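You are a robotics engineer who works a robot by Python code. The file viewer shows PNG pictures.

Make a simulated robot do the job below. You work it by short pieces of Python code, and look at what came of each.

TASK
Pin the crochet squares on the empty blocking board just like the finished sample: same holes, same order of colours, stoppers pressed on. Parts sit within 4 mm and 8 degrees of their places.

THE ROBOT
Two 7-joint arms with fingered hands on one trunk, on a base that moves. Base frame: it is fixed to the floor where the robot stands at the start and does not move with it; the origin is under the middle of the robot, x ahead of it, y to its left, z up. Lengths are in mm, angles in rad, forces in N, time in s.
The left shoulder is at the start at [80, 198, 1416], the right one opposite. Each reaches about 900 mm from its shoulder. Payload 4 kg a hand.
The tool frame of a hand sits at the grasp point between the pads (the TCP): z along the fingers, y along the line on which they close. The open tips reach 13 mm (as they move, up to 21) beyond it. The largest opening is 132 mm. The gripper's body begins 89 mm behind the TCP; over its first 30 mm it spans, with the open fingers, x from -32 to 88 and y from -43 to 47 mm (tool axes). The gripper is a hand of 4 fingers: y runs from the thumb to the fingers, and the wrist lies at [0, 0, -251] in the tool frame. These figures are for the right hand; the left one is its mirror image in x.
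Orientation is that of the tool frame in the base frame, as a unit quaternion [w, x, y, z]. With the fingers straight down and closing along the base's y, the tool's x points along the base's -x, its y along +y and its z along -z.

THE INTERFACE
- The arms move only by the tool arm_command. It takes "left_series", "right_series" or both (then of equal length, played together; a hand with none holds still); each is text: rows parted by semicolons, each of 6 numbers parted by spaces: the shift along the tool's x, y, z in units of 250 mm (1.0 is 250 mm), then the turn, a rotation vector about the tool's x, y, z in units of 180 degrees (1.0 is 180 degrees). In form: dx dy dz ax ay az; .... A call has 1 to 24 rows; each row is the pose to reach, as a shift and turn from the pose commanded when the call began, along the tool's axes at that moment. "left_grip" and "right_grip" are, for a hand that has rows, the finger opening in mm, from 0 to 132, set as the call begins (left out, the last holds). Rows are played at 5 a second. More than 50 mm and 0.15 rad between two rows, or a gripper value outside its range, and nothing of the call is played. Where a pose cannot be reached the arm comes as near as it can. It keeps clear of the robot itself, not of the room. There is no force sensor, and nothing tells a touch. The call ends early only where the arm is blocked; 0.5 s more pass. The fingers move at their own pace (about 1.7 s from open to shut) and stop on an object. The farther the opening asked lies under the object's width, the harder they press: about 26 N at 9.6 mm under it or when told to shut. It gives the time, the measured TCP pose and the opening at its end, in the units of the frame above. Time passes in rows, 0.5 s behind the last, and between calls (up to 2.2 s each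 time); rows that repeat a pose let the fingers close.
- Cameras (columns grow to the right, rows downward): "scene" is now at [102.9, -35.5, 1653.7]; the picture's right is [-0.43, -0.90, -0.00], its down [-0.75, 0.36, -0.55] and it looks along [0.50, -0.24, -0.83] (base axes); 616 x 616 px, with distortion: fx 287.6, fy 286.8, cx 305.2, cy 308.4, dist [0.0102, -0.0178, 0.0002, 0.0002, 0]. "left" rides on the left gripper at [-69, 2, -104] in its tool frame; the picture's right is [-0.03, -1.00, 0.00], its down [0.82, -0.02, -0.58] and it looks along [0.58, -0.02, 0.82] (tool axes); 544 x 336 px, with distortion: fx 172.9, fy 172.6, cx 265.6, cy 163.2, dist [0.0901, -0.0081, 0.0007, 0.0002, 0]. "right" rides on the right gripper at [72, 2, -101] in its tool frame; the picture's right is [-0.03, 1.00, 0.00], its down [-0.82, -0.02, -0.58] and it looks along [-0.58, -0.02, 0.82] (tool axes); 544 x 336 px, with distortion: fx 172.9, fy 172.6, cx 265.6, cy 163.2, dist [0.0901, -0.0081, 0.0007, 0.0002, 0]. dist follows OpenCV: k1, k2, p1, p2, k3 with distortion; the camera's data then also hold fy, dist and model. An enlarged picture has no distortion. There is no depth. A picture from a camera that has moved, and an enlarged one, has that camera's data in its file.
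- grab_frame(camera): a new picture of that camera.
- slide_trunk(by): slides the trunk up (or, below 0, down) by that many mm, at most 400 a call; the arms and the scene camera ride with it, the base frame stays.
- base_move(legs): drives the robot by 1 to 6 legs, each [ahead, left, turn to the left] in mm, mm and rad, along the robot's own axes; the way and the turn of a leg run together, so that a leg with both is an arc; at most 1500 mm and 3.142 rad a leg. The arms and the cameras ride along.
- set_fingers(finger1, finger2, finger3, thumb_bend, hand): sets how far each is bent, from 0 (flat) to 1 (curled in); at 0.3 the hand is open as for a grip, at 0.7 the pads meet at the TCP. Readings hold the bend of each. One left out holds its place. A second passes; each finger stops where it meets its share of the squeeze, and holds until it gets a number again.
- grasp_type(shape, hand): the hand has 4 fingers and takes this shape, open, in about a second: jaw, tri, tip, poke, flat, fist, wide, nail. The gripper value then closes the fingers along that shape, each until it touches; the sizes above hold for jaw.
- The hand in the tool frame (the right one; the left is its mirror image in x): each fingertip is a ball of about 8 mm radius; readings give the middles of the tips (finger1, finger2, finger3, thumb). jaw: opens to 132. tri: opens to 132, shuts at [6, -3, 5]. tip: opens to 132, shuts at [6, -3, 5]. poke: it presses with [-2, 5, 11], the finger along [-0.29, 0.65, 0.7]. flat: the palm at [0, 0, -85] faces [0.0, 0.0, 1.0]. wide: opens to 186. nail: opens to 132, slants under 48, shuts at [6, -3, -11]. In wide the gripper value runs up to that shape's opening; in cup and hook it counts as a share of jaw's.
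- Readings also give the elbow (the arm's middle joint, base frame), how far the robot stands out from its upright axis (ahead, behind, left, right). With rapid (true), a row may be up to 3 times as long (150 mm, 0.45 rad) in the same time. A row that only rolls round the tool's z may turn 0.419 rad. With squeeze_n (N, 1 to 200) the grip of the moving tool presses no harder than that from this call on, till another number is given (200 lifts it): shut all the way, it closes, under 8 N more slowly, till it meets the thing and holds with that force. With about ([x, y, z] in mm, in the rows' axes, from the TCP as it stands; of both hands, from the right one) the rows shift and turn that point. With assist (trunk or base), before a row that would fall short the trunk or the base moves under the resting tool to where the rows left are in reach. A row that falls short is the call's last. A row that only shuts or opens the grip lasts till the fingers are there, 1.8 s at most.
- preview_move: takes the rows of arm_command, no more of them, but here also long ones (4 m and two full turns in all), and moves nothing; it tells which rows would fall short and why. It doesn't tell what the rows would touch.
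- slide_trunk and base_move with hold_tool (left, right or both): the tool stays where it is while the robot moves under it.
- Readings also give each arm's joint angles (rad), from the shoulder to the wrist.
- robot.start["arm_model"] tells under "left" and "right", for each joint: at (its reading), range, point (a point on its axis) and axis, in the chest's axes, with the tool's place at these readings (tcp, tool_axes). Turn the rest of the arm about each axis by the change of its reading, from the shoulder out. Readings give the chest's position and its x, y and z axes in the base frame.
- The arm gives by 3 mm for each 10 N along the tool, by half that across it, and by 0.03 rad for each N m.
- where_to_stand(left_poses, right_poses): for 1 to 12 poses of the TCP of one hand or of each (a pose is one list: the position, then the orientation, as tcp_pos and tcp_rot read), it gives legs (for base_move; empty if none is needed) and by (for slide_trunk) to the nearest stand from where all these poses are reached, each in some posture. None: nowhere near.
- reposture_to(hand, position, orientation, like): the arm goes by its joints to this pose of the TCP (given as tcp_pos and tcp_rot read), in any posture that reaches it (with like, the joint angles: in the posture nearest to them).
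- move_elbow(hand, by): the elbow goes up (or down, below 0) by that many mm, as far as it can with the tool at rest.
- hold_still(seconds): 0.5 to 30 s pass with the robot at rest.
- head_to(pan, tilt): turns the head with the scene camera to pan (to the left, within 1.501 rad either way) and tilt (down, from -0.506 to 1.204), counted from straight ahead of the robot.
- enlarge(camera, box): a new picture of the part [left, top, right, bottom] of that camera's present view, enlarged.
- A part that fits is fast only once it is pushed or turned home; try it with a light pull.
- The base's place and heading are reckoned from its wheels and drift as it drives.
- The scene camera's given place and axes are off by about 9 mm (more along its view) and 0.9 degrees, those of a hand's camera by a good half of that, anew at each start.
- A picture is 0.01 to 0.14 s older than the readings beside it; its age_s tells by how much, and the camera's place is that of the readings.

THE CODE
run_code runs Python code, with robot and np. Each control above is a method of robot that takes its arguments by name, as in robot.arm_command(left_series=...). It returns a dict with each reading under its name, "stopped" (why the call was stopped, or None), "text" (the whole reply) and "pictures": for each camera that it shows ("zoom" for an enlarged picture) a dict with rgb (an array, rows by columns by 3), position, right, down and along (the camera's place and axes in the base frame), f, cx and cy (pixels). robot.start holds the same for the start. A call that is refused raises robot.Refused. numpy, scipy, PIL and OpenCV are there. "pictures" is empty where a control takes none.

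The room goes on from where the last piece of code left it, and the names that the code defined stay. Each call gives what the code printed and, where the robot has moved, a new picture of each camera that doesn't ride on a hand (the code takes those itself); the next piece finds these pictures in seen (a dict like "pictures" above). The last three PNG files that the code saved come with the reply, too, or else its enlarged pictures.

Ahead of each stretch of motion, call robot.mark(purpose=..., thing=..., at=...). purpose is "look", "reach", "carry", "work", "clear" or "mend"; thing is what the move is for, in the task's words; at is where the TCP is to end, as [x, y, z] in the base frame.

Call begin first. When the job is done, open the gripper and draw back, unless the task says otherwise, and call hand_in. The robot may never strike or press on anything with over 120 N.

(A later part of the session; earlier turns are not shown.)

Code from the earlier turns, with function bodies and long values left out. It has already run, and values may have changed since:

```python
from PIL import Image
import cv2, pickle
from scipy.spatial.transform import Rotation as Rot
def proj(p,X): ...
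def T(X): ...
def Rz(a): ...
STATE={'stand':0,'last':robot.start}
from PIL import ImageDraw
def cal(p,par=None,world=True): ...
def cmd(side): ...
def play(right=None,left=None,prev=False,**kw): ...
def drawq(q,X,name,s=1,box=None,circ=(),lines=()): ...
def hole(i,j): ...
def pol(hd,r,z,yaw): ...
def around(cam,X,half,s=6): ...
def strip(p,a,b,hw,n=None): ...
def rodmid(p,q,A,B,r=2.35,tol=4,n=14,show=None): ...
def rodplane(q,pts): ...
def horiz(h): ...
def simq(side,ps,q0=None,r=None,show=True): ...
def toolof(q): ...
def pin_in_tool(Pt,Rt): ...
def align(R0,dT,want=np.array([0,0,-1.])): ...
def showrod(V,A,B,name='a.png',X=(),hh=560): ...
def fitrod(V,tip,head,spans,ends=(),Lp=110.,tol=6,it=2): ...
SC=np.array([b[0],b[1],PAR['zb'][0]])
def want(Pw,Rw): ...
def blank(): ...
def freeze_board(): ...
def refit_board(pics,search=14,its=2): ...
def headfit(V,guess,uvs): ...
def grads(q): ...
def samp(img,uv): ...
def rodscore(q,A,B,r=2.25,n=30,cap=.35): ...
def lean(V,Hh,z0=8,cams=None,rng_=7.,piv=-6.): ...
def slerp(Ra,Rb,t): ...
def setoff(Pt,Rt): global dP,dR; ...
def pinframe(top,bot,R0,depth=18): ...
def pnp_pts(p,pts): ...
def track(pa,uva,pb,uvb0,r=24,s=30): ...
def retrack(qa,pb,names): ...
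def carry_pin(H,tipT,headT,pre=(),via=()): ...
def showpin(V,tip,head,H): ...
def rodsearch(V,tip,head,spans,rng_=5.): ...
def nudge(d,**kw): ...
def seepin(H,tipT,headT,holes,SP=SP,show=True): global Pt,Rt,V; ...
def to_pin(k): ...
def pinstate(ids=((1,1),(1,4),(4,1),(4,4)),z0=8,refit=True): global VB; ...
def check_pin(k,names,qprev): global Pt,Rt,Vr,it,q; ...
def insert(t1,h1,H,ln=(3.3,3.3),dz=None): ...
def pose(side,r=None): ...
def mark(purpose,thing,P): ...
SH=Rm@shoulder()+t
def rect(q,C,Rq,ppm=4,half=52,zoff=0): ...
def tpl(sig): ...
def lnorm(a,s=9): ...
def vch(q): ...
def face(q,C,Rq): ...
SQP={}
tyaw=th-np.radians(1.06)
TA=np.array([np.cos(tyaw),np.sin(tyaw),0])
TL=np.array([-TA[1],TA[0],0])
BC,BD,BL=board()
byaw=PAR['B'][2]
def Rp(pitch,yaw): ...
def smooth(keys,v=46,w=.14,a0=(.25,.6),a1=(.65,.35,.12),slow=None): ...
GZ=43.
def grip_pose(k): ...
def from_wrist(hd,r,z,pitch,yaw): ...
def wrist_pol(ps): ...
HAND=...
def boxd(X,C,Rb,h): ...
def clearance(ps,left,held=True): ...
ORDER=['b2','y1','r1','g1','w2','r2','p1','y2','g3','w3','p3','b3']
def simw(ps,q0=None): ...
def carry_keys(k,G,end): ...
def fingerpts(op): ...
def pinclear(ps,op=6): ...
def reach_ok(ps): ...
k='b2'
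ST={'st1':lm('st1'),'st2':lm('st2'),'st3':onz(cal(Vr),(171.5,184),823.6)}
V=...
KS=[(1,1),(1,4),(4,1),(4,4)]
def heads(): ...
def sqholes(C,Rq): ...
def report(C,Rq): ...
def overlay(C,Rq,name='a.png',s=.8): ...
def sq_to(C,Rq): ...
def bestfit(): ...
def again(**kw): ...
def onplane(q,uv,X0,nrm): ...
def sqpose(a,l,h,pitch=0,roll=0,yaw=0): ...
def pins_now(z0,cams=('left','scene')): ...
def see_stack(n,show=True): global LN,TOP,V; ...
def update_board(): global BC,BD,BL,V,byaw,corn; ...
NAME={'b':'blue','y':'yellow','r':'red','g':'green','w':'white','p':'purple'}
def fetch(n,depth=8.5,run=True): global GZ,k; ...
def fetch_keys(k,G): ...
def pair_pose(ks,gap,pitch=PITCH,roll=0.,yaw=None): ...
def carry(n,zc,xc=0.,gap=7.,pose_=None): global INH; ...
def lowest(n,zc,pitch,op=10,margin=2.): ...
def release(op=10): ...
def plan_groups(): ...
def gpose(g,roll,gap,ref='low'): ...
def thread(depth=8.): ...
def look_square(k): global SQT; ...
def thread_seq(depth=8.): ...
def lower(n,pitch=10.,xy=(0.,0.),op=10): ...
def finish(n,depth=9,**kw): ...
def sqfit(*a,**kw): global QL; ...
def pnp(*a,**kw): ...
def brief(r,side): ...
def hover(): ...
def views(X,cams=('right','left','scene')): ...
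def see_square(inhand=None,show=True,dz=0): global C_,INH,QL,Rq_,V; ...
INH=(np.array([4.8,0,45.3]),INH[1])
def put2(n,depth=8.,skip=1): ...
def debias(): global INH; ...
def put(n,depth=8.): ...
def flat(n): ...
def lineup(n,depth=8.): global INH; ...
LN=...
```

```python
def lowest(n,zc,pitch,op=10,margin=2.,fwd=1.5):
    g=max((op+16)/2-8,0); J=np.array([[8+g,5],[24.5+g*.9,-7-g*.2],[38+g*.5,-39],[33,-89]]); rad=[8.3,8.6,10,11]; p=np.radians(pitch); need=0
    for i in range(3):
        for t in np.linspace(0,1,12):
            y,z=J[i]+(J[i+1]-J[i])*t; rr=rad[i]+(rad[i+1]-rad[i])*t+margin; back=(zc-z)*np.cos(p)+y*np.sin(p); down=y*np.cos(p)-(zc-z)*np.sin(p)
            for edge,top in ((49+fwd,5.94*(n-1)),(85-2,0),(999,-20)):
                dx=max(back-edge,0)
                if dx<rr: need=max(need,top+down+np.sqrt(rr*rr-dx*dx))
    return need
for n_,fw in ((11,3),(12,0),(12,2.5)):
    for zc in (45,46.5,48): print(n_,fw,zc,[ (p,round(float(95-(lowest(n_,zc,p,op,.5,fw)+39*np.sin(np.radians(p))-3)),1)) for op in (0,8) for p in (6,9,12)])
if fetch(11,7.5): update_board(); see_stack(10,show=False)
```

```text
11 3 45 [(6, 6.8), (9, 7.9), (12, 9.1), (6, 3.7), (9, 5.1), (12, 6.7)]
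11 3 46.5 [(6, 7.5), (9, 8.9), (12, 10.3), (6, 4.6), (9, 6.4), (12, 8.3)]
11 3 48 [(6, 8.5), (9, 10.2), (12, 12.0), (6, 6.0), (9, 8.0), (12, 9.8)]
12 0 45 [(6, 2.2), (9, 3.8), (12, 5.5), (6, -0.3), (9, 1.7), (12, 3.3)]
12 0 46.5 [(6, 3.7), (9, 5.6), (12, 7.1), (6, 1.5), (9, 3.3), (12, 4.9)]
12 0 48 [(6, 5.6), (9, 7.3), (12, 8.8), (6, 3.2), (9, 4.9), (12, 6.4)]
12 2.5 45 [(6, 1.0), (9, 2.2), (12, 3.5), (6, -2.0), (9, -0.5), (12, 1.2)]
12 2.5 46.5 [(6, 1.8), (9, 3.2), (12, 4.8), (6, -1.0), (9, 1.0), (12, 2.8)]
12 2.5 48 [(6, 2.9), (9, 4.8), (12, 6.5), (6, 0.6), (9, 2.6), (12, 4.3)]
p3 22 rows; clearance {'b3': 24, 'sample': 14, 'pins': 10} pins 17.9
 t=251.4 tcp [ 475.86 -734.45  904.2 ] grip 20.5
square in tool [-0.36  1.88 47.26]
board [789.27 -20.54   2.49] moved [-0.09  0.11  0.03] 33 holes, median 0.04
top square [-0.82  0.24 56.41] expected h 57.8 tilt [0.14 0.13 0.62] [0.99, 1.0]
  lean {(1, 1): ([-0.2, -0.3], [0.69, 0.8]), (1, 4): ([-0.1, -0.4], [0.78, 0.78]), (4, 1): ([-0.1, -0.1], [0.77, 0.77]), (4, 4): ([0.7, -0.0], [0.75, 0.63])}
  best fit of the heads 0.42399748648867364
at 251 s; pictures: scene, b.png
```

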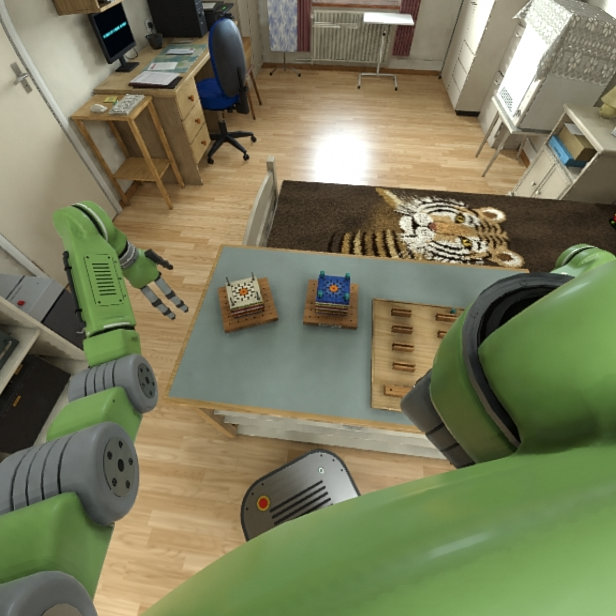

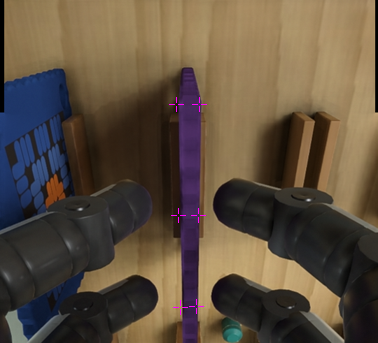

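```python
import inspect
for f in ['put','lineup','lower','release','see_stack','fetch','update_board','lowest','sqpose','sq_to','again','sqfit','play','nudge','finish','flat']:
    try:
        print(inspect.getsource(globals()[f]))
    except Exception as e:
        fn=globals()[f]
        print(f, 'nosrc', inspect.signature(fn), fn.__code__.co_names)
print(k,SQT,STATE)
print(pose('right'))
blank()
```

```text
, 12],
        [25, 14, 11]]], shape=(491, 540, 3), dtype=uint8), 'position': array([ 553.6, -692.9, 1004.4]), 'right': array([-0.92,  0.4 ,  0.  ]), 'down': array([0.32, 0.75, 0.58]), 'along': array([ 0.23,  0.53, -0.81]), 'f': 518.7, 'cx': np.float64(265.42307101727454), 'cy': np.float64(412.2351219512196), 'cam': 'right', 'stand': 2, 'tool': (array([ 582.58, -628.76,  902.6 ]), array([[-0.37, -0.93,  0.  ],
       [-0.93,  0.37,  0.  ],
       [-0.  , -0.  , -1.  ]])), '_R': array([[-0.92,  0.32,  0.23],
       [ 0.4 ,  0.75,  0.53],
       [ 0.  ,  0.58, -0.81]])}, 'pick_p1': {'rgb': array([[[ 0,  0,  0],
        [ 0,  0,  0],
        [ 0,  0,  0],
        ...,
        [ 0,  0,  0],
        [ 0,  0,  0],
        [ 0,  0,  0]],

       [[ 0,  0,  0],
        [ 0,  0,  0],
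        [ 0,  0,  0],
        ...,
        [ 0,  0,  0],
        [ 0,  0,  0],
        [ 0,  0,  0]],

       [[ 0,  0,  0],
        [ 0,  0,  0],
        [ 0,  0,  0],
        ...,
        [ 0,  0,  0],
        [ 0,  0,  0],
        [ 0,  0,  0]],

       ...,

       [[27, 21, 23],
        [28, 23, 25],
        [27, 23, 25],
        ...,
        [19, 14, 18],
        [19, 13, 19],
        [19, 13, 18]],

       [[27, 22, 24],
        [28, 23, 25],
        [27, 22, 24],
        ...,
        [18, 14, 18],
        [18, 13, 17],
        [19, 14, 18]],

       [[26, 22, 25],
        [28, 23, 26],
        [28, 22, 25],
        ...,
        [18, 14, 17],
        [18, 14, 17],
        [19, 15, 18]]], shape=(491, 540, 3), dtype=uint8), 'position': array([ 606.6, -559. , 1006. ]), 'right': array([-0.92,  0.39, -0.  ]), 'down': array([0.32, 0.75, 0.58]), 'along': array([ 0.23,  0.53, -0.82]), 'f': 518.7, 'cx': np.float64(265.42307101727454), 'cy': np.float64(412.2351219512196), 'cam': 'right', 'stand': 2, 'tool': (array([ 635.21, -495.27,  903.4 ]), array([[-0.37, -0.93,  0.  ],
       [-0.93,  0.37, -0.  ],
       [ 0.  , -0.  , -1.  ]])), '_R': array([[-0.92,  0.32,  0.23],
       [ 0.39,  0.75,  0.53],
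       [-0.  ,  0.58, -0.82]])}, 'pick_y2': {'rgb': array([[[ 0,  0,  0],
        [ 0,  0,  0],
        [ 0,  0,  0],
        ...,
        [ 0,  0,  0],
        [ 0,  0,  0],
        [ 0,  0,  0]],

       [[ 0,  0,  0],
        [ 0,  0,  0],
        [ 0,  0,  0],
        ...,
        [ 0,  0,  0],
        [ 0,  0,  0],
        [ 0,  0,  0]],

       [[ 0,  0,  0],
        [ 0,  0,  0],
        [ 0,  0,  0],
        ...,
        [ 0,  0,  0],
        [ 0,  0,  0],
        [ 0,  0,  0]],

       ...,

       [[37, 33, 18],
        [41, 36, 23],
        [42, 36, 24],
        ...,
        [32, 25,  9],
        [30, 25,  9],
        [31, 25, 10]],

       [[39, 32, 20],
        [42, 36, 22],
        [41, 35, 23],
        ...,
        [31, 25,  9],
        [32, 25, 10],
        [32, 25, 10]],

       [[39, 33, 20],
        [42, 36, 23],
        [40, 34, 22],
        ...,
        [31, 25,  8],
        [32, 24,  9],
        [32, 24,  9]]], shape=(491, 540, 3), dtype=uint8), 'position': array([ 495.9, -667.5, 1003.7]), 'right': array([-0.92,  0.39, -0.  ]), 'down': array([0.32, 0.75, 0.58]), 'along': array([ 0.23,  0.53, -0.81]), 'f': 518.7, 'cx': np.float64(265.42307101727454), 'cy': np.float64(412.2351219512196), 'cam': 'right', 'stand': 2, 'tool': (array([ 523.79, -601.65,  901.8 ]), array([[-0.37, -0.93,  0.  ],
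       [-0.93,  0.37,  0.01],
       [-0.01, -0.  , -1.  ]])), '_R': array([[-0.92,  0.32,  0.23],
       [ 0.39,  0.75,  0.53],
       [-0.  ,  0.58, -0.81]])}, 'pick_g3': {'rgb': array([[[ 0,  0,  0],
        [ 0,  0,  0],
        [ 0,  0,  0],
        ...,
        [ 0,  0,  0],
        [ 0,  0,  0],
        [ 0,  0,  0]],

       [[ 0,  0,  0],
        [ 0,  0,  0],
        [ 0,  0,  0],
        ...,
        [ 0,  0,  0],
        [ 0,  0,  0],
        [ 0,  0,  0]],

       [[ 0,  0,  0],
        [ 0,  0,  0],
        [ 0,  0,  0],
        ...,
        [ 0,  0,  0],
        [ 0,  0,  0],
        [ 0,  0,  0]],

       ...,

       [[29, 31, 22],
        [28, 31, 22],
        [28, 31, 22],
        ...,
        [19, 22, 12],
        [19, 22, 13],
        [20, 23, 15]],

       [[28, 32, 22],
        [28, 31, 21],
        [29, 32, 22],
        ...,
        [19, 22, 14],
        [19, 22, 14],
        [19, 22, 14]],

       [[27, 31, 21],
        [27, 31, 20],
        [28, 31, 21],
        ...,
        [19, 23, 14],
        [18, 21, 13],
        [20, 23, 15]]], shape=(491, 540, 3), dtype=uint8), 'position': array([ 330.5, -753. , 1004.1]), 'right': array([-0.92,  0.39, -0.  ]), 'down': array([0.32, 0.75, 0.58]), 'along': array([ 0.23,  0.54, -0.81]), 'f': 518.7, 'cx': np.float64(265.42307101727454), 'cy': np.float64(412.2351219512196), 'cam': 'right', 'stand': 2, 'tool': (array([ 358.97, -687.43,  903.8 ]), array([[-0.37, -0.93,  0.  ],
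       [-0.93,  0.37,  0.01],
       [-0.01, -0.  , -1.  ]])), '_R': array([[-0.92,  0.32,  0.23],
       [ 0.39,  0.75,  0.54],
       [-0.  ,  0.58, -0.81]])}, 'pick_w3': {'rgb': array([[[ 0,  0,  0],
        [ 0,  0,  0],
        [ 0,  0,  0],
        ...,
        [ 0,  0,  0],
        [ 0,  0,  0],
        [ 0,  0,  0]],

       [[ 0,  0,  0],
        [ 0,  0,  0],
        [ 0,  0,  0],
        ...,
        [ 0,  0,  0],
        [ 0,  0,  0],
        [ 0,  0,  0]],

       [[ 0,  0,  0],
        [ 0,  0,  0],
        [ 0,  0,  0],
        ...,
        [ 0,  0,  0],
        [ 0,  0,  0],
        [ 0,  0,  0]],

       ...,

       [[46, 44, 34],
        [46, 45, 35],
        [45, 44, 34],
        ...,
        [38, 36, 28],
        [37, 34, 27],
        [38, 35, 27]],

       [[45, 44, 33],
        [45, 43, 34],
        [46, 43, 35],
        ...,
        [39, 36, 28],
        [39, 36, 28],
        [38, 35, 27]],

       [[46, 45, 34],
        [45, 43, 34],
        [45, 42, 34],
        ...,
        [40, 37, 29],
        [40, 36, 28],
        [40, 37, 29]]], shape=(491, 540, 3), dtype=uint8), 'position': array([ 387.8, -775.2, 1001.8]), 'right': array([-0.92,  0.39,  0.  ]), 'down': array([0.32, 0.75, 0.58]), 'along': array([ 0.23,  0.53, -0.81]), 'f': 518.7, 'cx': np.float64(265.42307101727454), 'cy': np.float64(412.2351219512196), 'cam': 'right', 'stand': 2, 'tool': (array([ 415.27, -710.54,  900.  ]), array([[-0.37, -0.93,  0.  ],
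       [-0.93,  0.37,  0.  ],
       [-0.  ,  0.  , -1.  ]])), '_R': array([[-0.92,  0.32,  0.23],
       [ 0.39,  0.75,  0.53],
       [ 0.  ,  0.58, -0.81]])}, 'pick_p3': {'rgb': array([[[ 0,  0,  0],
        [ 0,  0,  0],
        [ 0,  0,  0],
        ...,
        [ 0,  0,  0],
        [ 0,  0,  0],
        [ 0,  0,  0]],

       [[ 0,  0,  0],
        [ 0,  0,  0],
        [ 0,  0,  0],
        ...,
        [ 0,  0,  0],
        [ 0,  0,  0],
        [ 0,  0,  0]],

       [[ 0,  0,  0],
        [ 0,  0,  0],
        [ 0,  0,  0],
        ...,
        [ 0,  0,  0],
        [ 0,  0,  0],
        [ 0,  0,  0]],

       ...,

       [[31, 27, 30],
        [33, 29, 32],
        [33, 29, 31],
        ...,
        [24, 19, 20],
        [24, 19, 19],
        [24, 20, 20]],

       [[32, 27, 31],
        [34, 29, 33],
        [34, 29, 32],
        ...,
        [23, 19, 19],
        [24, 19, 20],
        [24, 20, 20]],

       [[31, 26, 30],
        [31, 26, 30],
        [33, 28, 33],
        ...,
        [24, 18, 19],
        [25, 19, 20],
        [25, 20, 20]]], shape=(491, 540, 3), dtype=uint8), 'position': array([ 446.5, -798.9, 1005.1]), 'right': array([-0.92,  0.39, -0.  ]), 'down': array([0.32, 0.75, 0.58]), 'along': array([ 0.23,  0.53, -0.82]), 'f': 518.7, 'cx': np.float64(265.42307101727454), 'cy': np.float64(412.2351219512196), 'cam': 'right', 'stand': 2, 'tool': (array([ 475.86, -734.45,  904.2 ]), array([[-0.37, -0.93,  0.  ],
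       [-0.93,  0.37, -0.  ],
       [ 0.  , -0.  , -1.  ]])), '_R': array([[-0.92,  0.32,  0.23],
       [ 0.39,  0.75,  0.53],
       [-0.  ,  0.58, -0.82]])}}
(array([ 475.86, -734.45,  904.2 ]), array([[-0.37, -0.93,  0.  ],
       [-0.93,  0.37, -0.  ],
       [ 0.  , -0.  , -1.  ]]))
at 251 s; pictures: z.png
```

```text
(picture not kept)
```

```python
import inspect
print(k,SQT,list(STATE.keys()))
blank()
```

```text
p3 [-0.36  1.88 47.26] ['stand', 'last', 'pick_r1', 'pick_g1', 'pick_w2', 'pick_r2', 'pick_p1', 'pick_y2', 'pick_g3', 'pick_w3', 'pick_p3']
at 251 s; pictures: z.png
```

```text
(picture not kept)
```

```python
print(LN); print(ORDER); print(GZ)
blank()
```

```text
{(1, 1): array([-0.2, -0.3]), (1, 4): array([-0.05, -0.4 ]), (4, 1): array([-0.05, -0.1 ]), (4, 4): array([ 0.7, -0. ])}
['b2', 'y1', 'r1', 'g1', 'w2', 'r2', 'p1', 'y2', 'g3', 'w3', 'p3', 'b3']
46.5
at 251 s; pictures: z.png
```

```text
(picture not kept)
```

```python
ok=put(11,6.5); print(ok)
```

```text
groups [([(4, 1), (4, 4)], -0.2), ([(1, 1), (1, 4)], -0.2)] roll 0.0
 t=252.7 tcp [ 475.86 -734.25  903.9 ] grip 1.2
[[17.7, 9.1, 6.0], [-17.9, 8.9, 5.1], [-17.8, -8.2, 6.2], [18.6, -8.3, 4.5]]
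24 {'pins': -3} 7.8
 t=258.7 tcp [747.09 -21.29 940.3 ] grip 1.7
square [  4.23   0.13 111.79] tilt deg [-0.24  8.53  0.02] [0.95, 0.91] in cmd tool [ 2.27 -2.79 48.98]
  hole-pin {(1, 1): [4.4, 0.4, 19.8], (1, 4): [4.2, 0.6, 19.4], (4, 1): [3.5, 0.2, 8.2], (4, 4): [2.7, 0.2, 7.9]}
  steps [[1.1, 0.1, 105.8], [1.1, 0.1, 100.2], [-0.1, -0.5, 94.9], [-0.1, -0.5, 89.3], [-0.1, -0.5, 86.0]]
 t=260.0 tcp [742.79 -21.39 915.2 ] grip 1.7
square [-1.18 -0.07 86.19] tilt deg [ 0.14  7.96 -0.47] [0.95, 0.91] in cmd tool [ 1.8  -1.69 48.25]
  hole-pin {(1, 1): [-1.4, 0.5, -6.5], (1, 4): [-0.9, 0.7, -6.3], (4, 1): [-2.2, -0.3, -17.2], (4, 4): [-2.3, -0.3, -17.1]}
  off plan [-1.14  0.38  0.15] 0.3 deg
True
at 260 s; pictures: scene, a.png, c.png
```

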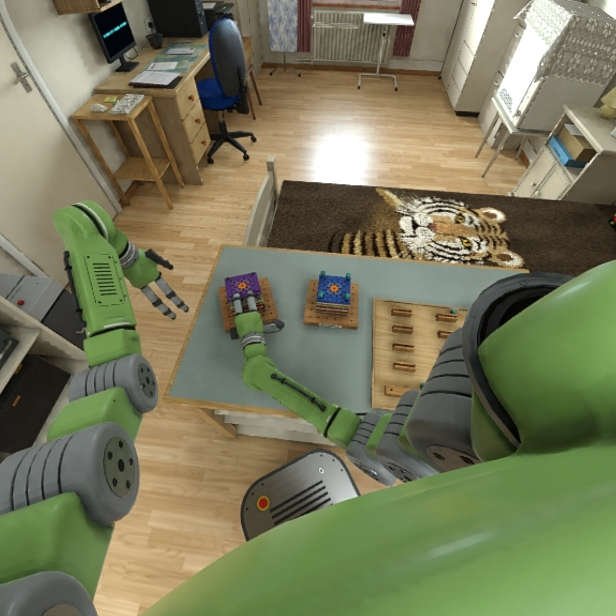

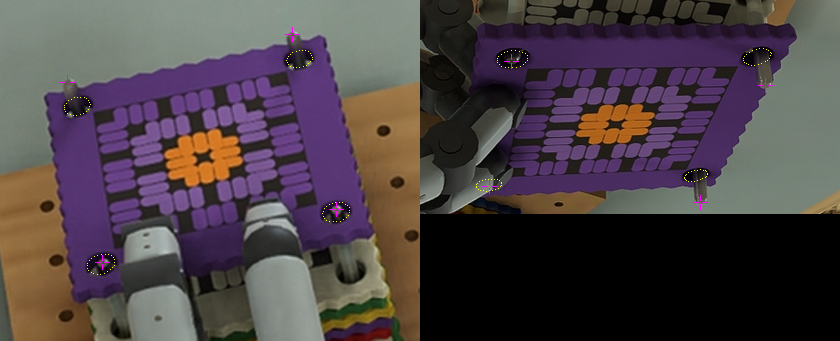

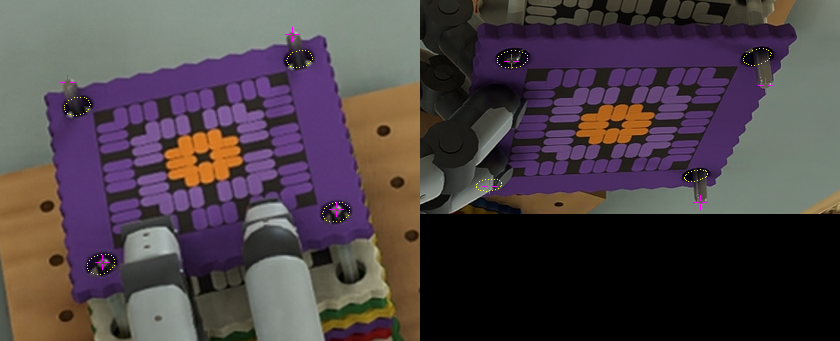

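```python
for pitch in (6,8,10,12):
    for op in (8,10):
        print(pitch,op,[round(lowest(11,INH[0][2],pitch,op,m,f),1) for m,f in ((2,1.5),(.5,1.5),(.5,-2),(.5,-4))], 'near hole offset',round(39*np.sin(np.radians(pitch)),1))
blank()
```

```text
6 8 [np.float64(88.2), np.float64(86.1), np.float64(82.4), np.float64(80.3)] near hole offset 4.1
6 10 [np.float64(88.8), np.float64(86.6), np.float64(83.1), np.float64(81.0)] near hole offset 4.1
8 8 [np.float64(85.5), np.float64(83.4), np.float64(80.0), np.float64(78.1)] near hole offset 5.4
8 10 [np.float64(86.1), np.float64(84.0), np.float64(80.7), np.float64(78.8)] near hole offset 5.4
10 8 [np.float64(82.9), np.float64(80.9), np.float64(77.7), np.float64(75.8)] near hole offset 6.8
10 10 [np.float64(83.5), np.float64(81.5), np.float64(78.4), np.float64(76.6)] near hole offset 6.8
12 8 [np.float64(80.5), np.float64(78.5), np.float64(75.5), np.float64(73.9)] near hole offset 8.1
12 10 [np.float64(81.1), np.float64(79.1), np.float64(76.2), np.float64(74.6)] near hole offset 8.1
at 260 s; pictures: z.png
```

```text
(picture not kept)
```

```python
def lower(n,pitch=10.,xy=(0.,0.),op=10,margin=2.,fwd=1.5):
    h1=lowest(n,INH[0][2],pitch,op,margin,fwd); c=Rz(-byaw)@(C_-BC); h0=c[2]; yw=Rot.from_matrix(Rz(-byaw)@Rq_).as_rotvec()
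    m=max(2,int(np.ceil((h0-h1)/13))+1); sp=np.ones(m); sp[0]=.7; sp[-1]=.45; seq=[]
    for t in np.cumsum(sp)/sp.sum():
        f=min(1,t*1.8); seq.append((*(c[:2]+(np.array(xy)-c[:2])*f),h0+(h1-h0)*t,np.degrees(yw[1])+(pitch-np.degrees(yw[1]))*t,np.degrees(yw[0])*(1-f),yw[2]*(1-f)))
    ps=[sq_to(*sqpose(*x)) for x in seq]; print('release height',round(h1,1)); mark('work',NAME[k[0]]+' square',ps[-1][0]); play(ps)
lower(11,pitch=11.5,xy=(2.2,0),op=9,margin=.5,fwd=2.8)
release(9); see_stack(11); print(flat(11))
```

```text
release height 80.5
 t=260.8 tcp [743.99 -21.19 912.3 ] grip 1.7
 t=262.9 tcp [721.69 -23.69 919.7 ] grip 9.3
top square [-2.89 -1.46 62.33] expected h 63.9 tilt [0.06 0.04 2.28] [1.0, 0.84]
  lean {(1, 1): ([-2.5, -0.5], [0.72, 0.76]), (1, 4): ([-3.0, 4.8], [0.79, 0.75]), (4, 1): ([-3.2, 1.0], [0.8, 0.76]), (4, 4): ([-3.9, 0.4], [0.64, 0.74])}
  best fit of the heads 2.6813004678702472
True
at 263 s; pictures: scene, a.png
```

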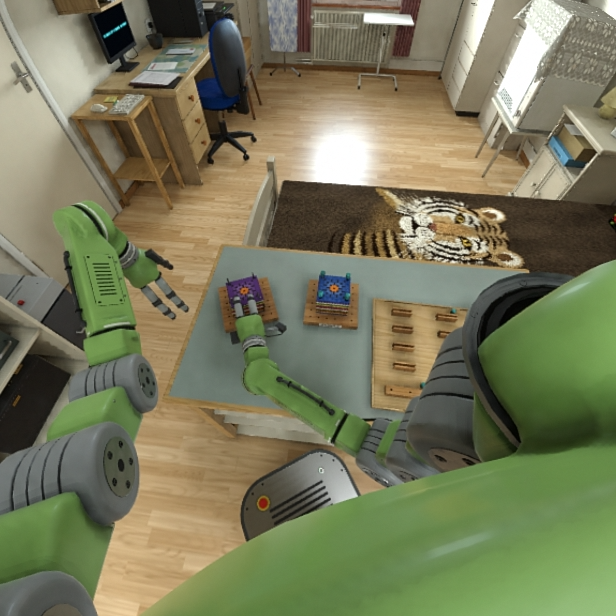

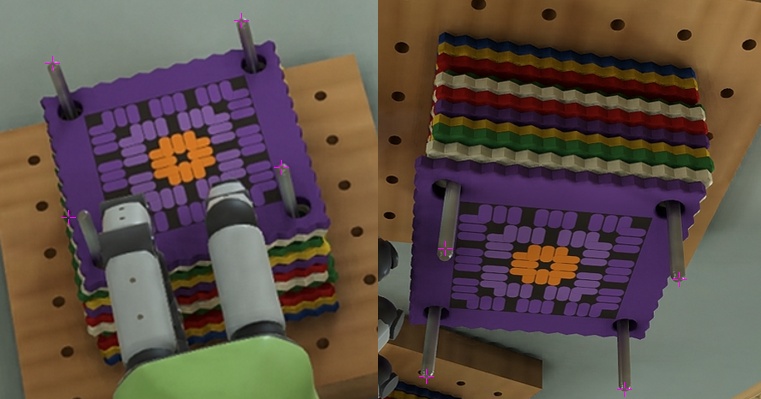

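```python
ok=fetch(12,7.2); print(ok)
if ok: update_board(); see_stack(11)
```

```text
b3 22 rows; clearance {'sample': 14, 'pins': 16} pins 23.4
 t=268.3 tcp [ 530.96 -755.56  903.2 ] grip 20.5
square in tool [ 0.26 -0.04 46.69]
True
board [789.2  -20.52   2.49] moved [-0.06  0.02  0.  ] 33 holes, median 0.09
top square [-2.9  -1.45 62.32] expected h 63.9 tilt [0.08 0.02 2.27] [1.0, 1.0]
  lean {(1, 1): ([-2.6, -0.5], [0.74, 0.78]), (1, 4): ([-3.0, 4.8], [0.75, 0.74]), (4, 1): ([-3.3, 0.9], [0.79, 0.76]), (4, 4): ([-4.2, 0.3], [0.63, 0.74])}
  best fit of the heads 2.64633560034713
at 268 s; pictures: scene, b.png, a.png
```

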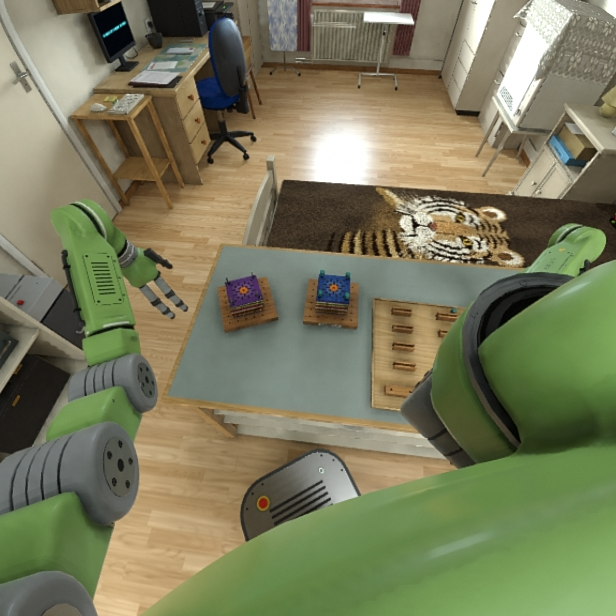

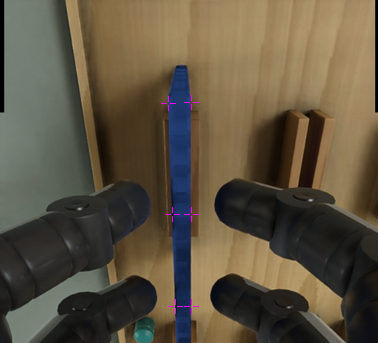

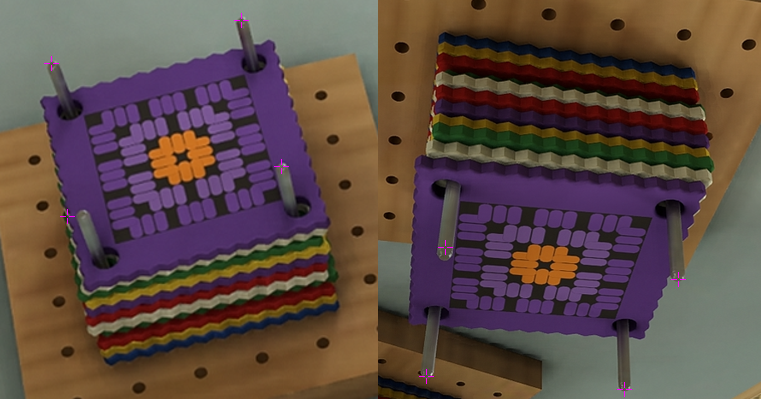

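```python
ims=[]
for kk in KS:
    for c in ('scene','left'):
        q=V[c]; H=hole(*kk)+[-3,0,95]; uv=proj(q,np.array([H]))[0]
        ims.append(drawq(q,[heads()[kk]],None,5,box=(uv[0]-22,uv[1]-22,uv[0]+22,uv[1]+22)))
out=Image.new('RGB',(4*220,2*220))
for i,im in enumerate(ims): out.paste(im,((i//2)*220,(i%2)*220))
out.save('a.png')
```

```text
at 268 s; pictures: a.png
```

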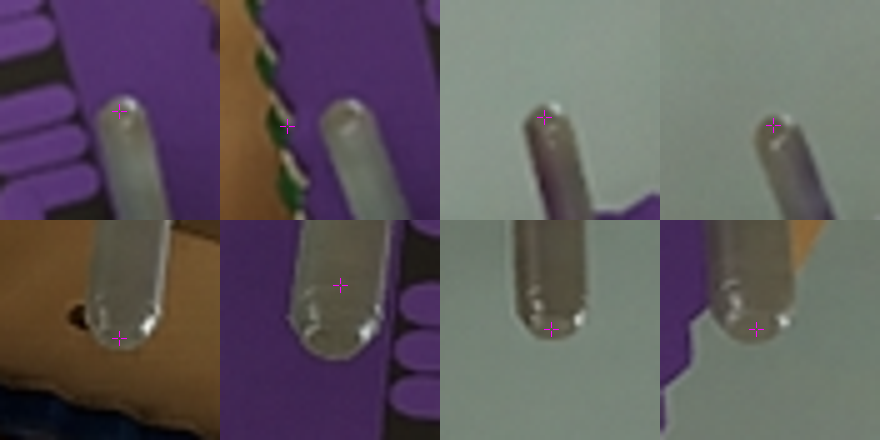

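```python
def lean_near(V,Hh,o0,z0,rng_=2.5,cams=('left','scene'),piv=-6.):
    def sc(o):
        top=Hh+np.c_[o,np.full(len(o),95.)]; ax=(top-(Hh+[0,0,piv]))/(95-piv); A=Hh+[0,0,piv]+ax*(z0-piv); B=top-ax*3
        return np.array([rodscore(V[c],A,B) for c in cams])
    g=np.arange(-rng_,rng_+.01,.1); o=np.array([np.array(o0)+(x,y) for x in g for y in g if x*x+y*y<rng_**2]); s=sc(o); kk=s.sum(0).argmax(); return o[kk],s[:,kk]
o,s=lean_near(V,hole(1,4),[-3,0],71); print(Rz(-byaw)[:2,:2]@o,s); LN[(1,4)]=o
def headsheet(name='a.png'):
    ims=[]
    for kk in KS:
        for c in ('scene','left'):
            q=V[c]; uv=proj(q,np.array([heads()[kk]]))[0]
            ims.append(drawq(q,[heads()[kk]],None,5,box=(uv[0]-22,uv[1]-22,uv[0]+22,uv[1]+22)))
    out=Image.new('RGB',(4*220,2*220))
    for i,im in enumerate(ims): out.paste(im,((i//2)*220,(i%2)*220))
    out.save(name)
headsheet(); print(bestfit()); print(plan_groups()); print([np.round(Rz(-byaw)@(s[0]-BC),1) for s in thread_seq(4.8)])
for pitch in (8,10,12,13): print(pitch,[round(lowest(12,48,pitch,op,.5,f),1) for op in (1,8) for f in (0,1.5)],round(39*np.sin(np.radians(pitch)),1))
```

```text
[-2.92 -0.47] [0.71 0.76]
(array([785.95, -20.56]), np.float64(0.05224197732407297), np.float64(0.7668376993196282))
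([([(4, 1), (4, 4)], np.float64(0.0487382864202072)), ([(1, 1), (1, 4)], np.float64(0.0487382864202072))], 0.0)
[array([ -3. ,   0.4, 105.8]), array([ -3. ,   0.4, 100.2]), array([-2.7, -0.3, 94.9]), array([-2.7, -0.3, 89.3]), array([-2.7, -0.3, 87.7])]
8 [np.float64(86.1), np.float64(87.6), np.float64(88.2), np.float64(89.6)] 5.4
10 [np.float64(83.6), np.float64(85.1), np.float64(85.7), np.float64(87.1)] 6.8
12 [np.float64(81.4), np.float64(82.8), np.float64(83.5), np.float64(84.7)] 8.1
13 [np.float64(80.3), np.float64(81.6), np.float64(82.3), np.float64(83.6)] 8.8
at 268 s; pictures: a.png
```

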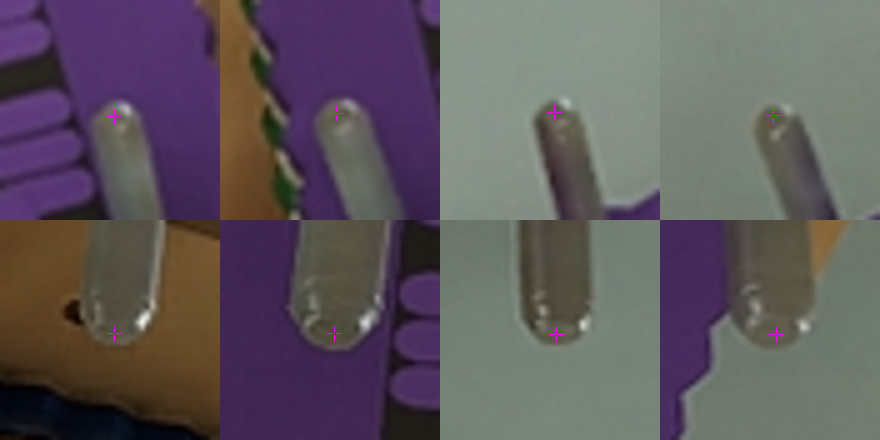

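```python
ok=put(12,5.2); print(ok)
```

```text
groups [([(4, 1), (4, 4)], 0.3), ([(1, 1), (1, 4)], 0.3)] roll 0.0
 t=269.6 tcp [ 530.96 -755.56  902.8 ] grip 0.7
[[18.2, 8.9, 4.9], [-17.8, 7.9, 4.7], [-18.1, -8.9, 5.1], [18.1, -8.5, 4.5]]
24 {'pins': -3} 7.3
 t=275.6 tcp [741.69 -18.99 940.8 ] grip 0.7
square [ -1.8    1.77 113.71] tilt deg [1.71 7.18 0.38] [0.95, 0.92] in cmd tool [ 1.63 -4.45 46.26]
  hole-pin {(1, 1): [0.9, 2.0, 19.4], (1, 4): [0.8, 2.0, 21.8], (4, 1): [1.1, 1.2, 9.7], (4, 4): [1.6, 1.9, 12.0]}
  steps [[-3.0, 0.4, 105.8], [-3.0, 0.4, 100.2], [-2.7, -0.3, 94.9], [-2.7, -0.3, 89.3], [-2.7, -0.3, 87.3]]
 t=276.9 tcp [740.29 -22.79 916.8 ] grip 0.8
square [-2.37 -1.92 87.56] tilt deg [-0.11  7.8   0.38] [0.95, 0.91] in cmd tool [ 3.74 -2.39 46.94]
  hole-pin {(1, 1): [0.4, -1.7, -5.1], (1, 4): [0.2, -1.7, -5.2], (4, 1): [0.5, -2.7, -15.6], (4, 4): [0.9, -2.0, -15.8]}
  off plan [ 0.39 -1.63  0.22] 0.2 deg
True
at 277 s; pictures: scene, a.png, c.png
```

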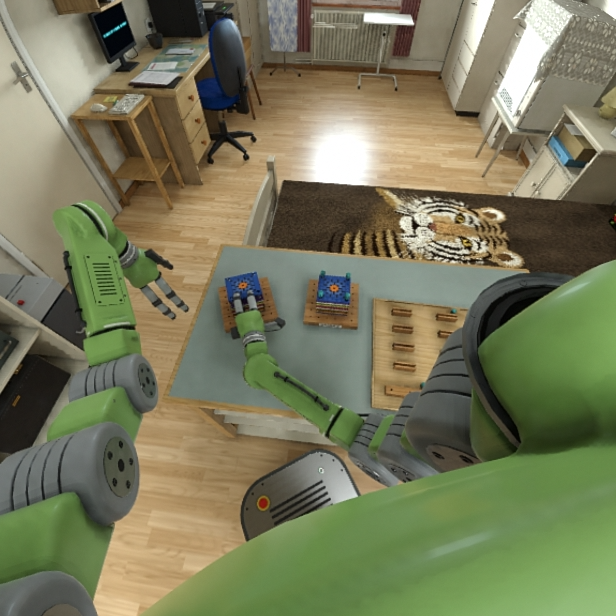

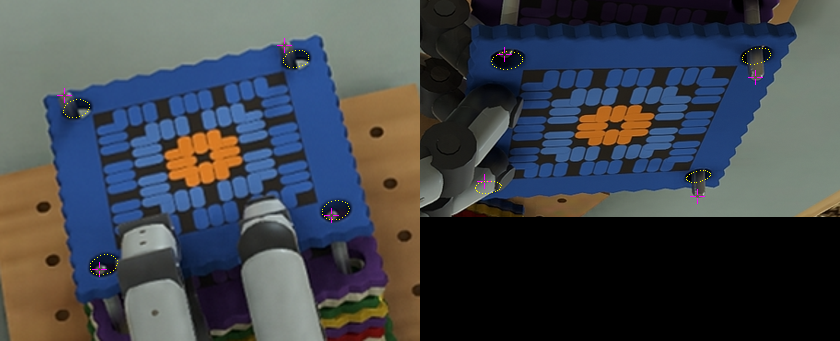

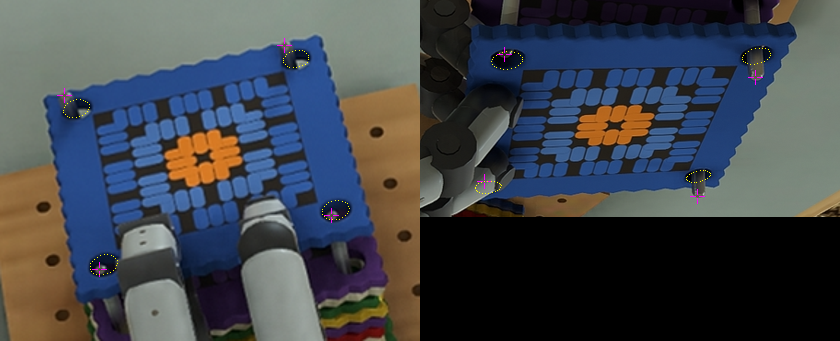

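```python
lower(12,pitch=12,xy=(-1.8,-.2),op=8,margin=0,fwd=1.1)
release(8)
def pins_now(z0,cams=('left','scene')):
    o={kk:lean(V,hole(*kk),z0=z0,cams=cams,rng_=6.2) for kk in KS}; print('  lean',{kk:(np.round((Rz(-byaw)[:2,:2]@v[0]),1).tolist(),np.round(v[1],2).tolist()) for kk,v in o.items()}); return {kk:v[0] for kk,v in o.items()}
see_stack(12); print(flat(12))
```

```text
release height 84.8
 t=277.8 tcp [741.69 -20.29 917.1 ] grip 0.8
 t=279.8 tcp [716.19 -21.29 928.8 ] grip 8.1
top square [-4.78  0.85 68.24] expected h 70.0 tilt [0.06 0.06 0.01] [1.0, 0.83]
  lean {(1, 1): ([-3.4, -0.6], [0.72, 0.77]), (1, 4): ([-3.5, 0.1], [0.79, 0.46]), (4, 1): ([-3.6, 1.1], [0.8, 0.8]), (4, 4): ([-4.2, 1.0], [0.7, 0.74])}
  best fit of the heads 0.5598958963058178
True
at 280 s; pictures: scene, a.png
```

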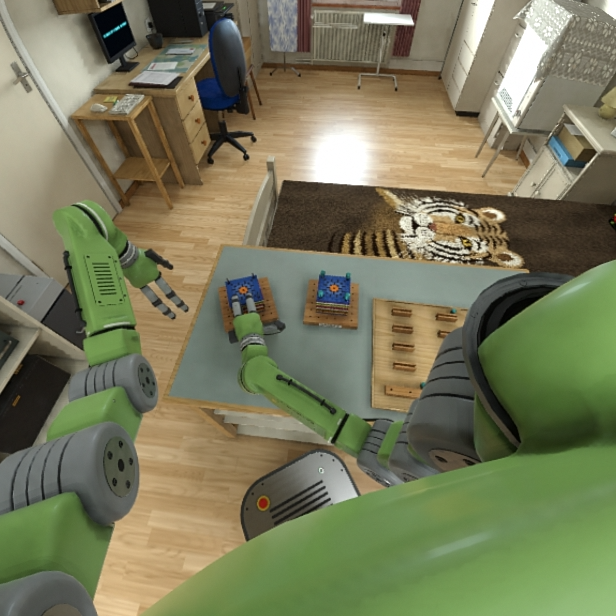

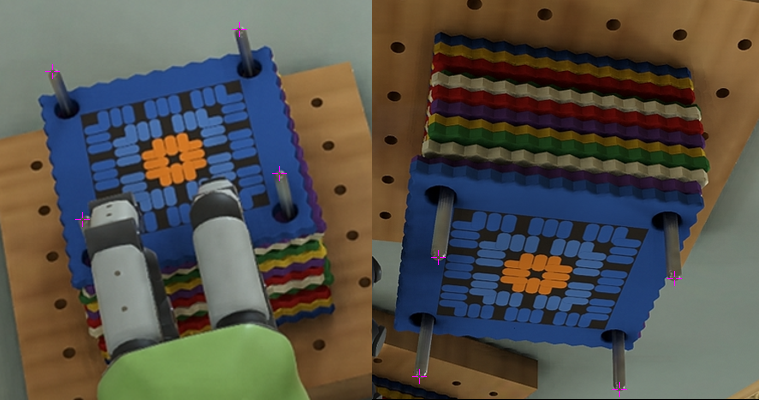

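```python
P,Rm=cmd('right'); sgn=-np.sign(Rm[2,1])
lowb=np.array([INH[0][0]-SQT[0],-2.0+sgn*12,5.4])
toB=lambda X:Rz(-byaw)@(np.array(X)-BC)
print('lower balls mid now',toB(P+Rm@lowb),'sgn',sgn, 'x axis',Rz(-byaw)@Rm[:,0])
def ballat(a,l,h): return (BC+a*BD+l*BL+[0,0,h]-Rm@lowb,Rm)
ps=[ballat(-67,0,74),ballat(-64.5,0,66),ballat(-60,0,65.5),ballat(-56,0,65.5)]
mark('work','squares',ps[-1][0]); play(ps); see_stack(12)
```

```text
lower balls mid now [-68.47   0.    92.69] sgn 1.0 x axis [ 0.   -1.    0.03]
 t=281.0 tcp [730.19 -20.99 900.2 ] grip 8.0
top square [ 3.16  1.11 68.37] expected h 70.0 tilt [ 0.12  0.09 -0.48] [1.0, 0.96]
  lean {(1, 1): ([1.5, 0.0], [0.65, 0.76]), (1, 4): ([1.6, -0.2], [0.77, 0.78]), (4, 1): ([1.3, 0.0], [0.8, 0.76]), (4, 4): ([1.5, 0.4], [0.71, 0.69])}
  best fit of the heads 0.28127676902426035
at 281 s; pictures: scene, a.png
```

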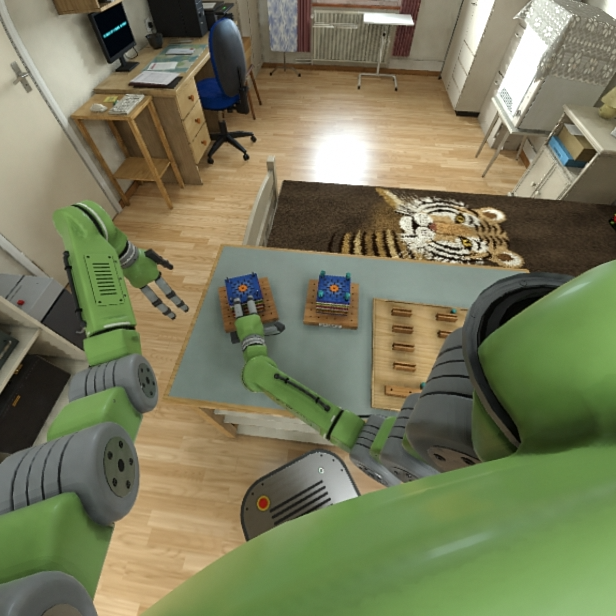

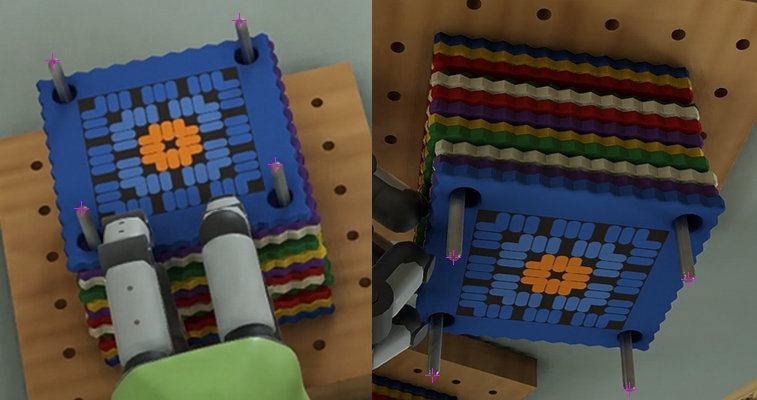

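```python
blank()
```

```text
at 281 s; pictures: z.png
```

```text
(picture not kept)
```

```python
print({kk:(np.round(v,1),np.round(T(v),1)) for kk,v in ST.items()}); print('SH',SH,T(SH)); print('BC',T(BC),'SC',SC); print({kk:np.round(T(hole(*kk)),0) for kk in KS})
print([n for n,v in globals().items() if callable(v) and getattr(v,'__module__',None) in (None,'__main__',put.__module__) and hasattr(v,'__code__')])
p=around('scene',[np.r_[SC[:2],0]+[a,b,z] for a in(-60,60) for b in(-60,60) for z in (880,930)],6); Image.fromarray(p['rgb']).save('a.png')
p=around('left',[np.r_[SC[:2],0]+[a,b,z] for a in(-60,60) for b in(-60,60) for z in (880,930)],6); Image.fromarray(p['rgb']).save('b.png')
Image.fromarray(STATE['pick_b3']['rgb']).save('c.png')
```

```text
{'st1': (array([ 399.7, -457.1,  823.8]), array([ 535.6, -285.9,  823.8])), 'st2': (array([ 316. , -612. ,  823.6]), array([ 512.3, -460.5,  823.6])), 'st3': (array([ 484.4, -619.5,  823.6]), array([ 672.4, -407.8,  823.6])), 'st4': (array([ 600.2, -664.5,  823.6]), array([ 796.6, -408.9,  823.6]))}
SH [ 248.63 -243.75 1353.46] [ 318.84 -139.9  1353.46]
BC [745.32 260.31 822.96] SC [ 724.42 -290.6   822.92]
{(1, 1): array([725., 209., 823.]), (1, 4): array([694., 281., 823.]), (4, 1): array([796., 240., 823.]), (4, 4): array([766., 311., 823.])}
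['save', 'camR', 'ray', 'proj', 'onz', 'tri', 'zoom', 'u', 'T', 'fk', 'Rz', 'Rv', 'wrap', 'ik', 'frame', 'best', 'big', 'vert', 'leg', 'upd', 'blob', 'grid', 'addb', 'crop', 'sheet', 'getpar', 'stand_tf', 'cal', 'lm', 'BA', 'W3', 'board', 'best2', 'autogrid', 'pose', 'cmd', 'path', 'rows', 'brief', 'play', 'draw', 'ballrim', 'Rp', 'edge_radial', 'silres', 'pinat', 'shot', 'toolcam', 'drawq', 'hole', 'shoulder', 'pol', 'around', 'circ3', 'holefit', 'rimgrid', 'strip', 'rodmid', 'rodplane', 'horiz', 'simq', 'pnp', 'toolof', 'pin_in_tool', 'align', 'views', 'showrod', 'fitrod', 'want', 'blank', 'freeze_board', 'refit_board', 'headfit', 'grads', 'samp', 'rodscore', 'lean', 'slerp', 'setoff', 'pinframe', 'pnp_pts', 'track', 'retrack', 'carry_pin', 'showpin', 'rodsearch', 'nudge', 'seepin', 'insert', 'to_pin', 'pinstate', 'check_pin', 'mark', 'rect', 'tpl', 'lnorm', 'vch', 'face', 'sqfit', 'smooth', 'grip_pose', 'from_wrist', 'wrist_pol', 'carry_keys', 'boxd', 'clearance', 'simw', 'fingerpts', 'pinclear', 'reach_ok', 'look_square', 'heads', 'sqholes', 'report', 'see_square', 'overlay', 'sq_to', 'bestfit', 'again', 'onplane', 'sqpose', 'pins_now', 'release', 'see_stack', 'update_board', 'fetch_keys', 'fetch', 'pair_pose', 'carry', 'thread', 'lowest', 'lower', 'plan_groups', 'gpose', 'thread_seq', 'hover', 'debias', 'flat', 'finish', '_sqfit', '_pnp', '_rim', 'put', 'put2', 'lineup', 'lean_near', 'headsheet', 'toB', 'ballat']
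at 281 s; pictures: a.png, b.png, c.png
```

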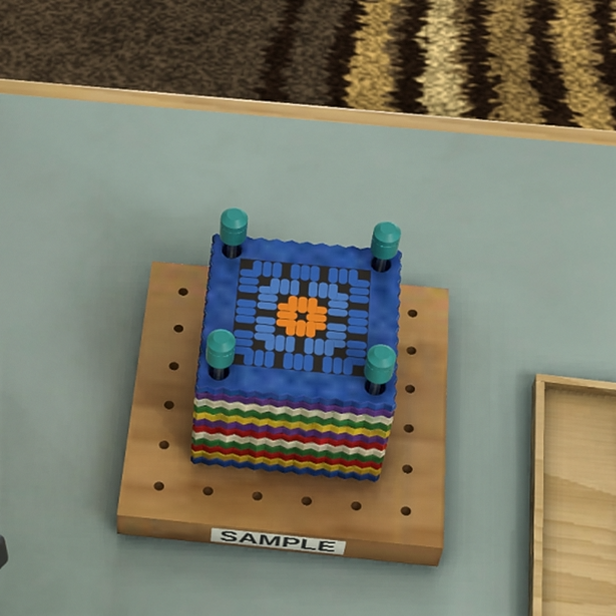

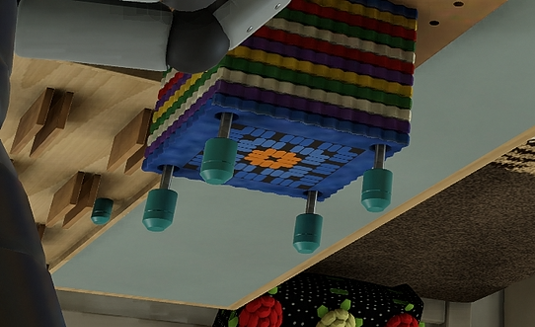

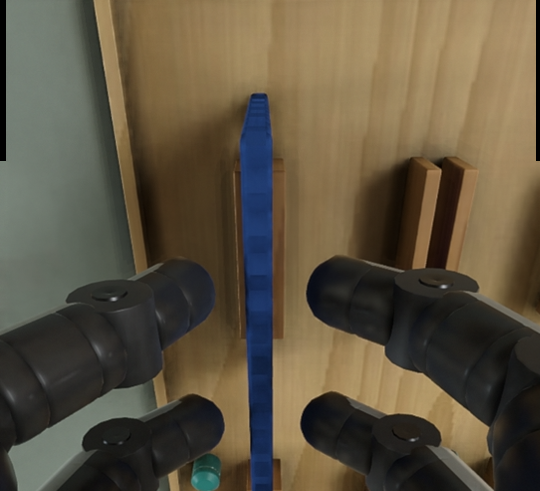

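```python
print(HAND.shape)
blank()
```

```text
(42, 3)
at 281 s; pictures: z.png
```

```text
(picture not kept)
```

```python
O=ST['st3']*[1,1,0]
tr=lambda X:np.array([(np.array(X)-O)@TA,(np.array(X)-O)@TL,X[2]])
print('tyaw',np.degrees(tyaw),TA,TL)
for kk,v in SQP.items(): print(kk,np.round(tr(v[0]),1))
for kk,v in ST.items(): print(kk,np.round(tr(v),1))
print('SH',tr(SH),'SC',tr(SC),'BC',tr(BC))
def topview(p,z,a0=-230,a1=200,l0=-180,l1=260,s=1.5):
    q=cal(p); A,L_=np.meshgrid(np.arange(a1,a0,-1/s),np.arange(l1,l0,-1/s),indexing='ij')
    X=O+A[...,None]*TA+L_[...,None]*TL+[0,0,z]; uv=proj(q,X.reshape(-1,3)).reshape(*A.shape,2).astype(np.float32)
    im=cv2.remap(p['rgb'],uv[...,0],uv[...,1],cv2.INTER_LINEAR); fr=((X-q['position'])@q['along'])>0; im[~fr]=0
    im=Image.fromarray(im); d=ImageDraw.Draw(im)
    for a in range(-200,a1,50): d.line([0,(a1-a)*s,8,(a1-a)*s],fill='red'); d.text((10,(a1-a)*s-5),str(a),fill='red')
    for l in range(-150,l1,50): d.line([(l1-l)*s,0,(l1-l)*s,8],fill='red'); d.text(((l1-l)*s-8,10),str(l),fill='red')
    for v in ST.values(): t=tr(v); d.ellipse([(l1-t[1]-6)*s,(a1-t[0]-6)*s,(l1-t[1]+6)*s,(a1-t[0]+6)*s],outline='magenta')
    return im
p=around('scene',[O+a*TA+l*TL+[0,0,815] for a in(-230,200) for l in(-100,260)],5,s=4); topview(p,826).save('a.png'); Image.fromarray(p['rgb']).save('b.png')
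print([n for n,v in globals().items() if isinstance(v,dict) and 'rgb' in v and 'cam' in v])
```

```text
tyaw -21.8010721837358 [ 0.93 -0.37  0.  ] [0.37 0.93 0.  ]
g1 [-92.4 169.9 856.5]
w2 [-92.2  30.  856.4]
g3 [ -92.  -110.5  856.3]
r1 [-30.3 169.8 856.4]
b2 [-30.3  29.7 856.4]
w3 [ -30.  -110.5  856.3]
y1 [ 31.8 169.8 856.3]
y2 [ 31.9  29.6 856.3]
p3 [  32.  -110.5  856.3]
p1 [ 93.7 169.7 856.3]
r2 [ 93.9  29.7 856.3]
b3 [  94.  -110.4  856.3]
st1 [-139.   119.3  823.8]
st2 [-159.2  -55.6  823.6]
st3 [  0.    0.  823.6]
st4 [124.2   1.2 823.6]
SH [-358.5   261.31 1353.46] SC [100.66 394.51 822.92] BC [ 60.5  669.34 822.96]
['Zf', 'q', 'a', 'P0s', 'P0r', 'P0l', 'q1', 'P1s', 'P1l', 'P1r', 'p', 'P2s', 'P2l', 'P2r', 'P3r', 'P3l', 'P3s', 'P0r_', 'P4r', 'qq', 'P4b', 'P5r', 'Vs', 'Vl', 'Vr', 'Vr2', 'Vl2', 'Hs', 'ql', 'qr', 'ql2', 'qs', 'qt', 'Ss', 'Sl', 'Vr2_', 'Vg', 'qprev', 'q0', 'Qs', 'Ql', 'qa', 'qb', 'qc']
at 281 s; pictures: a.png, b.png
```

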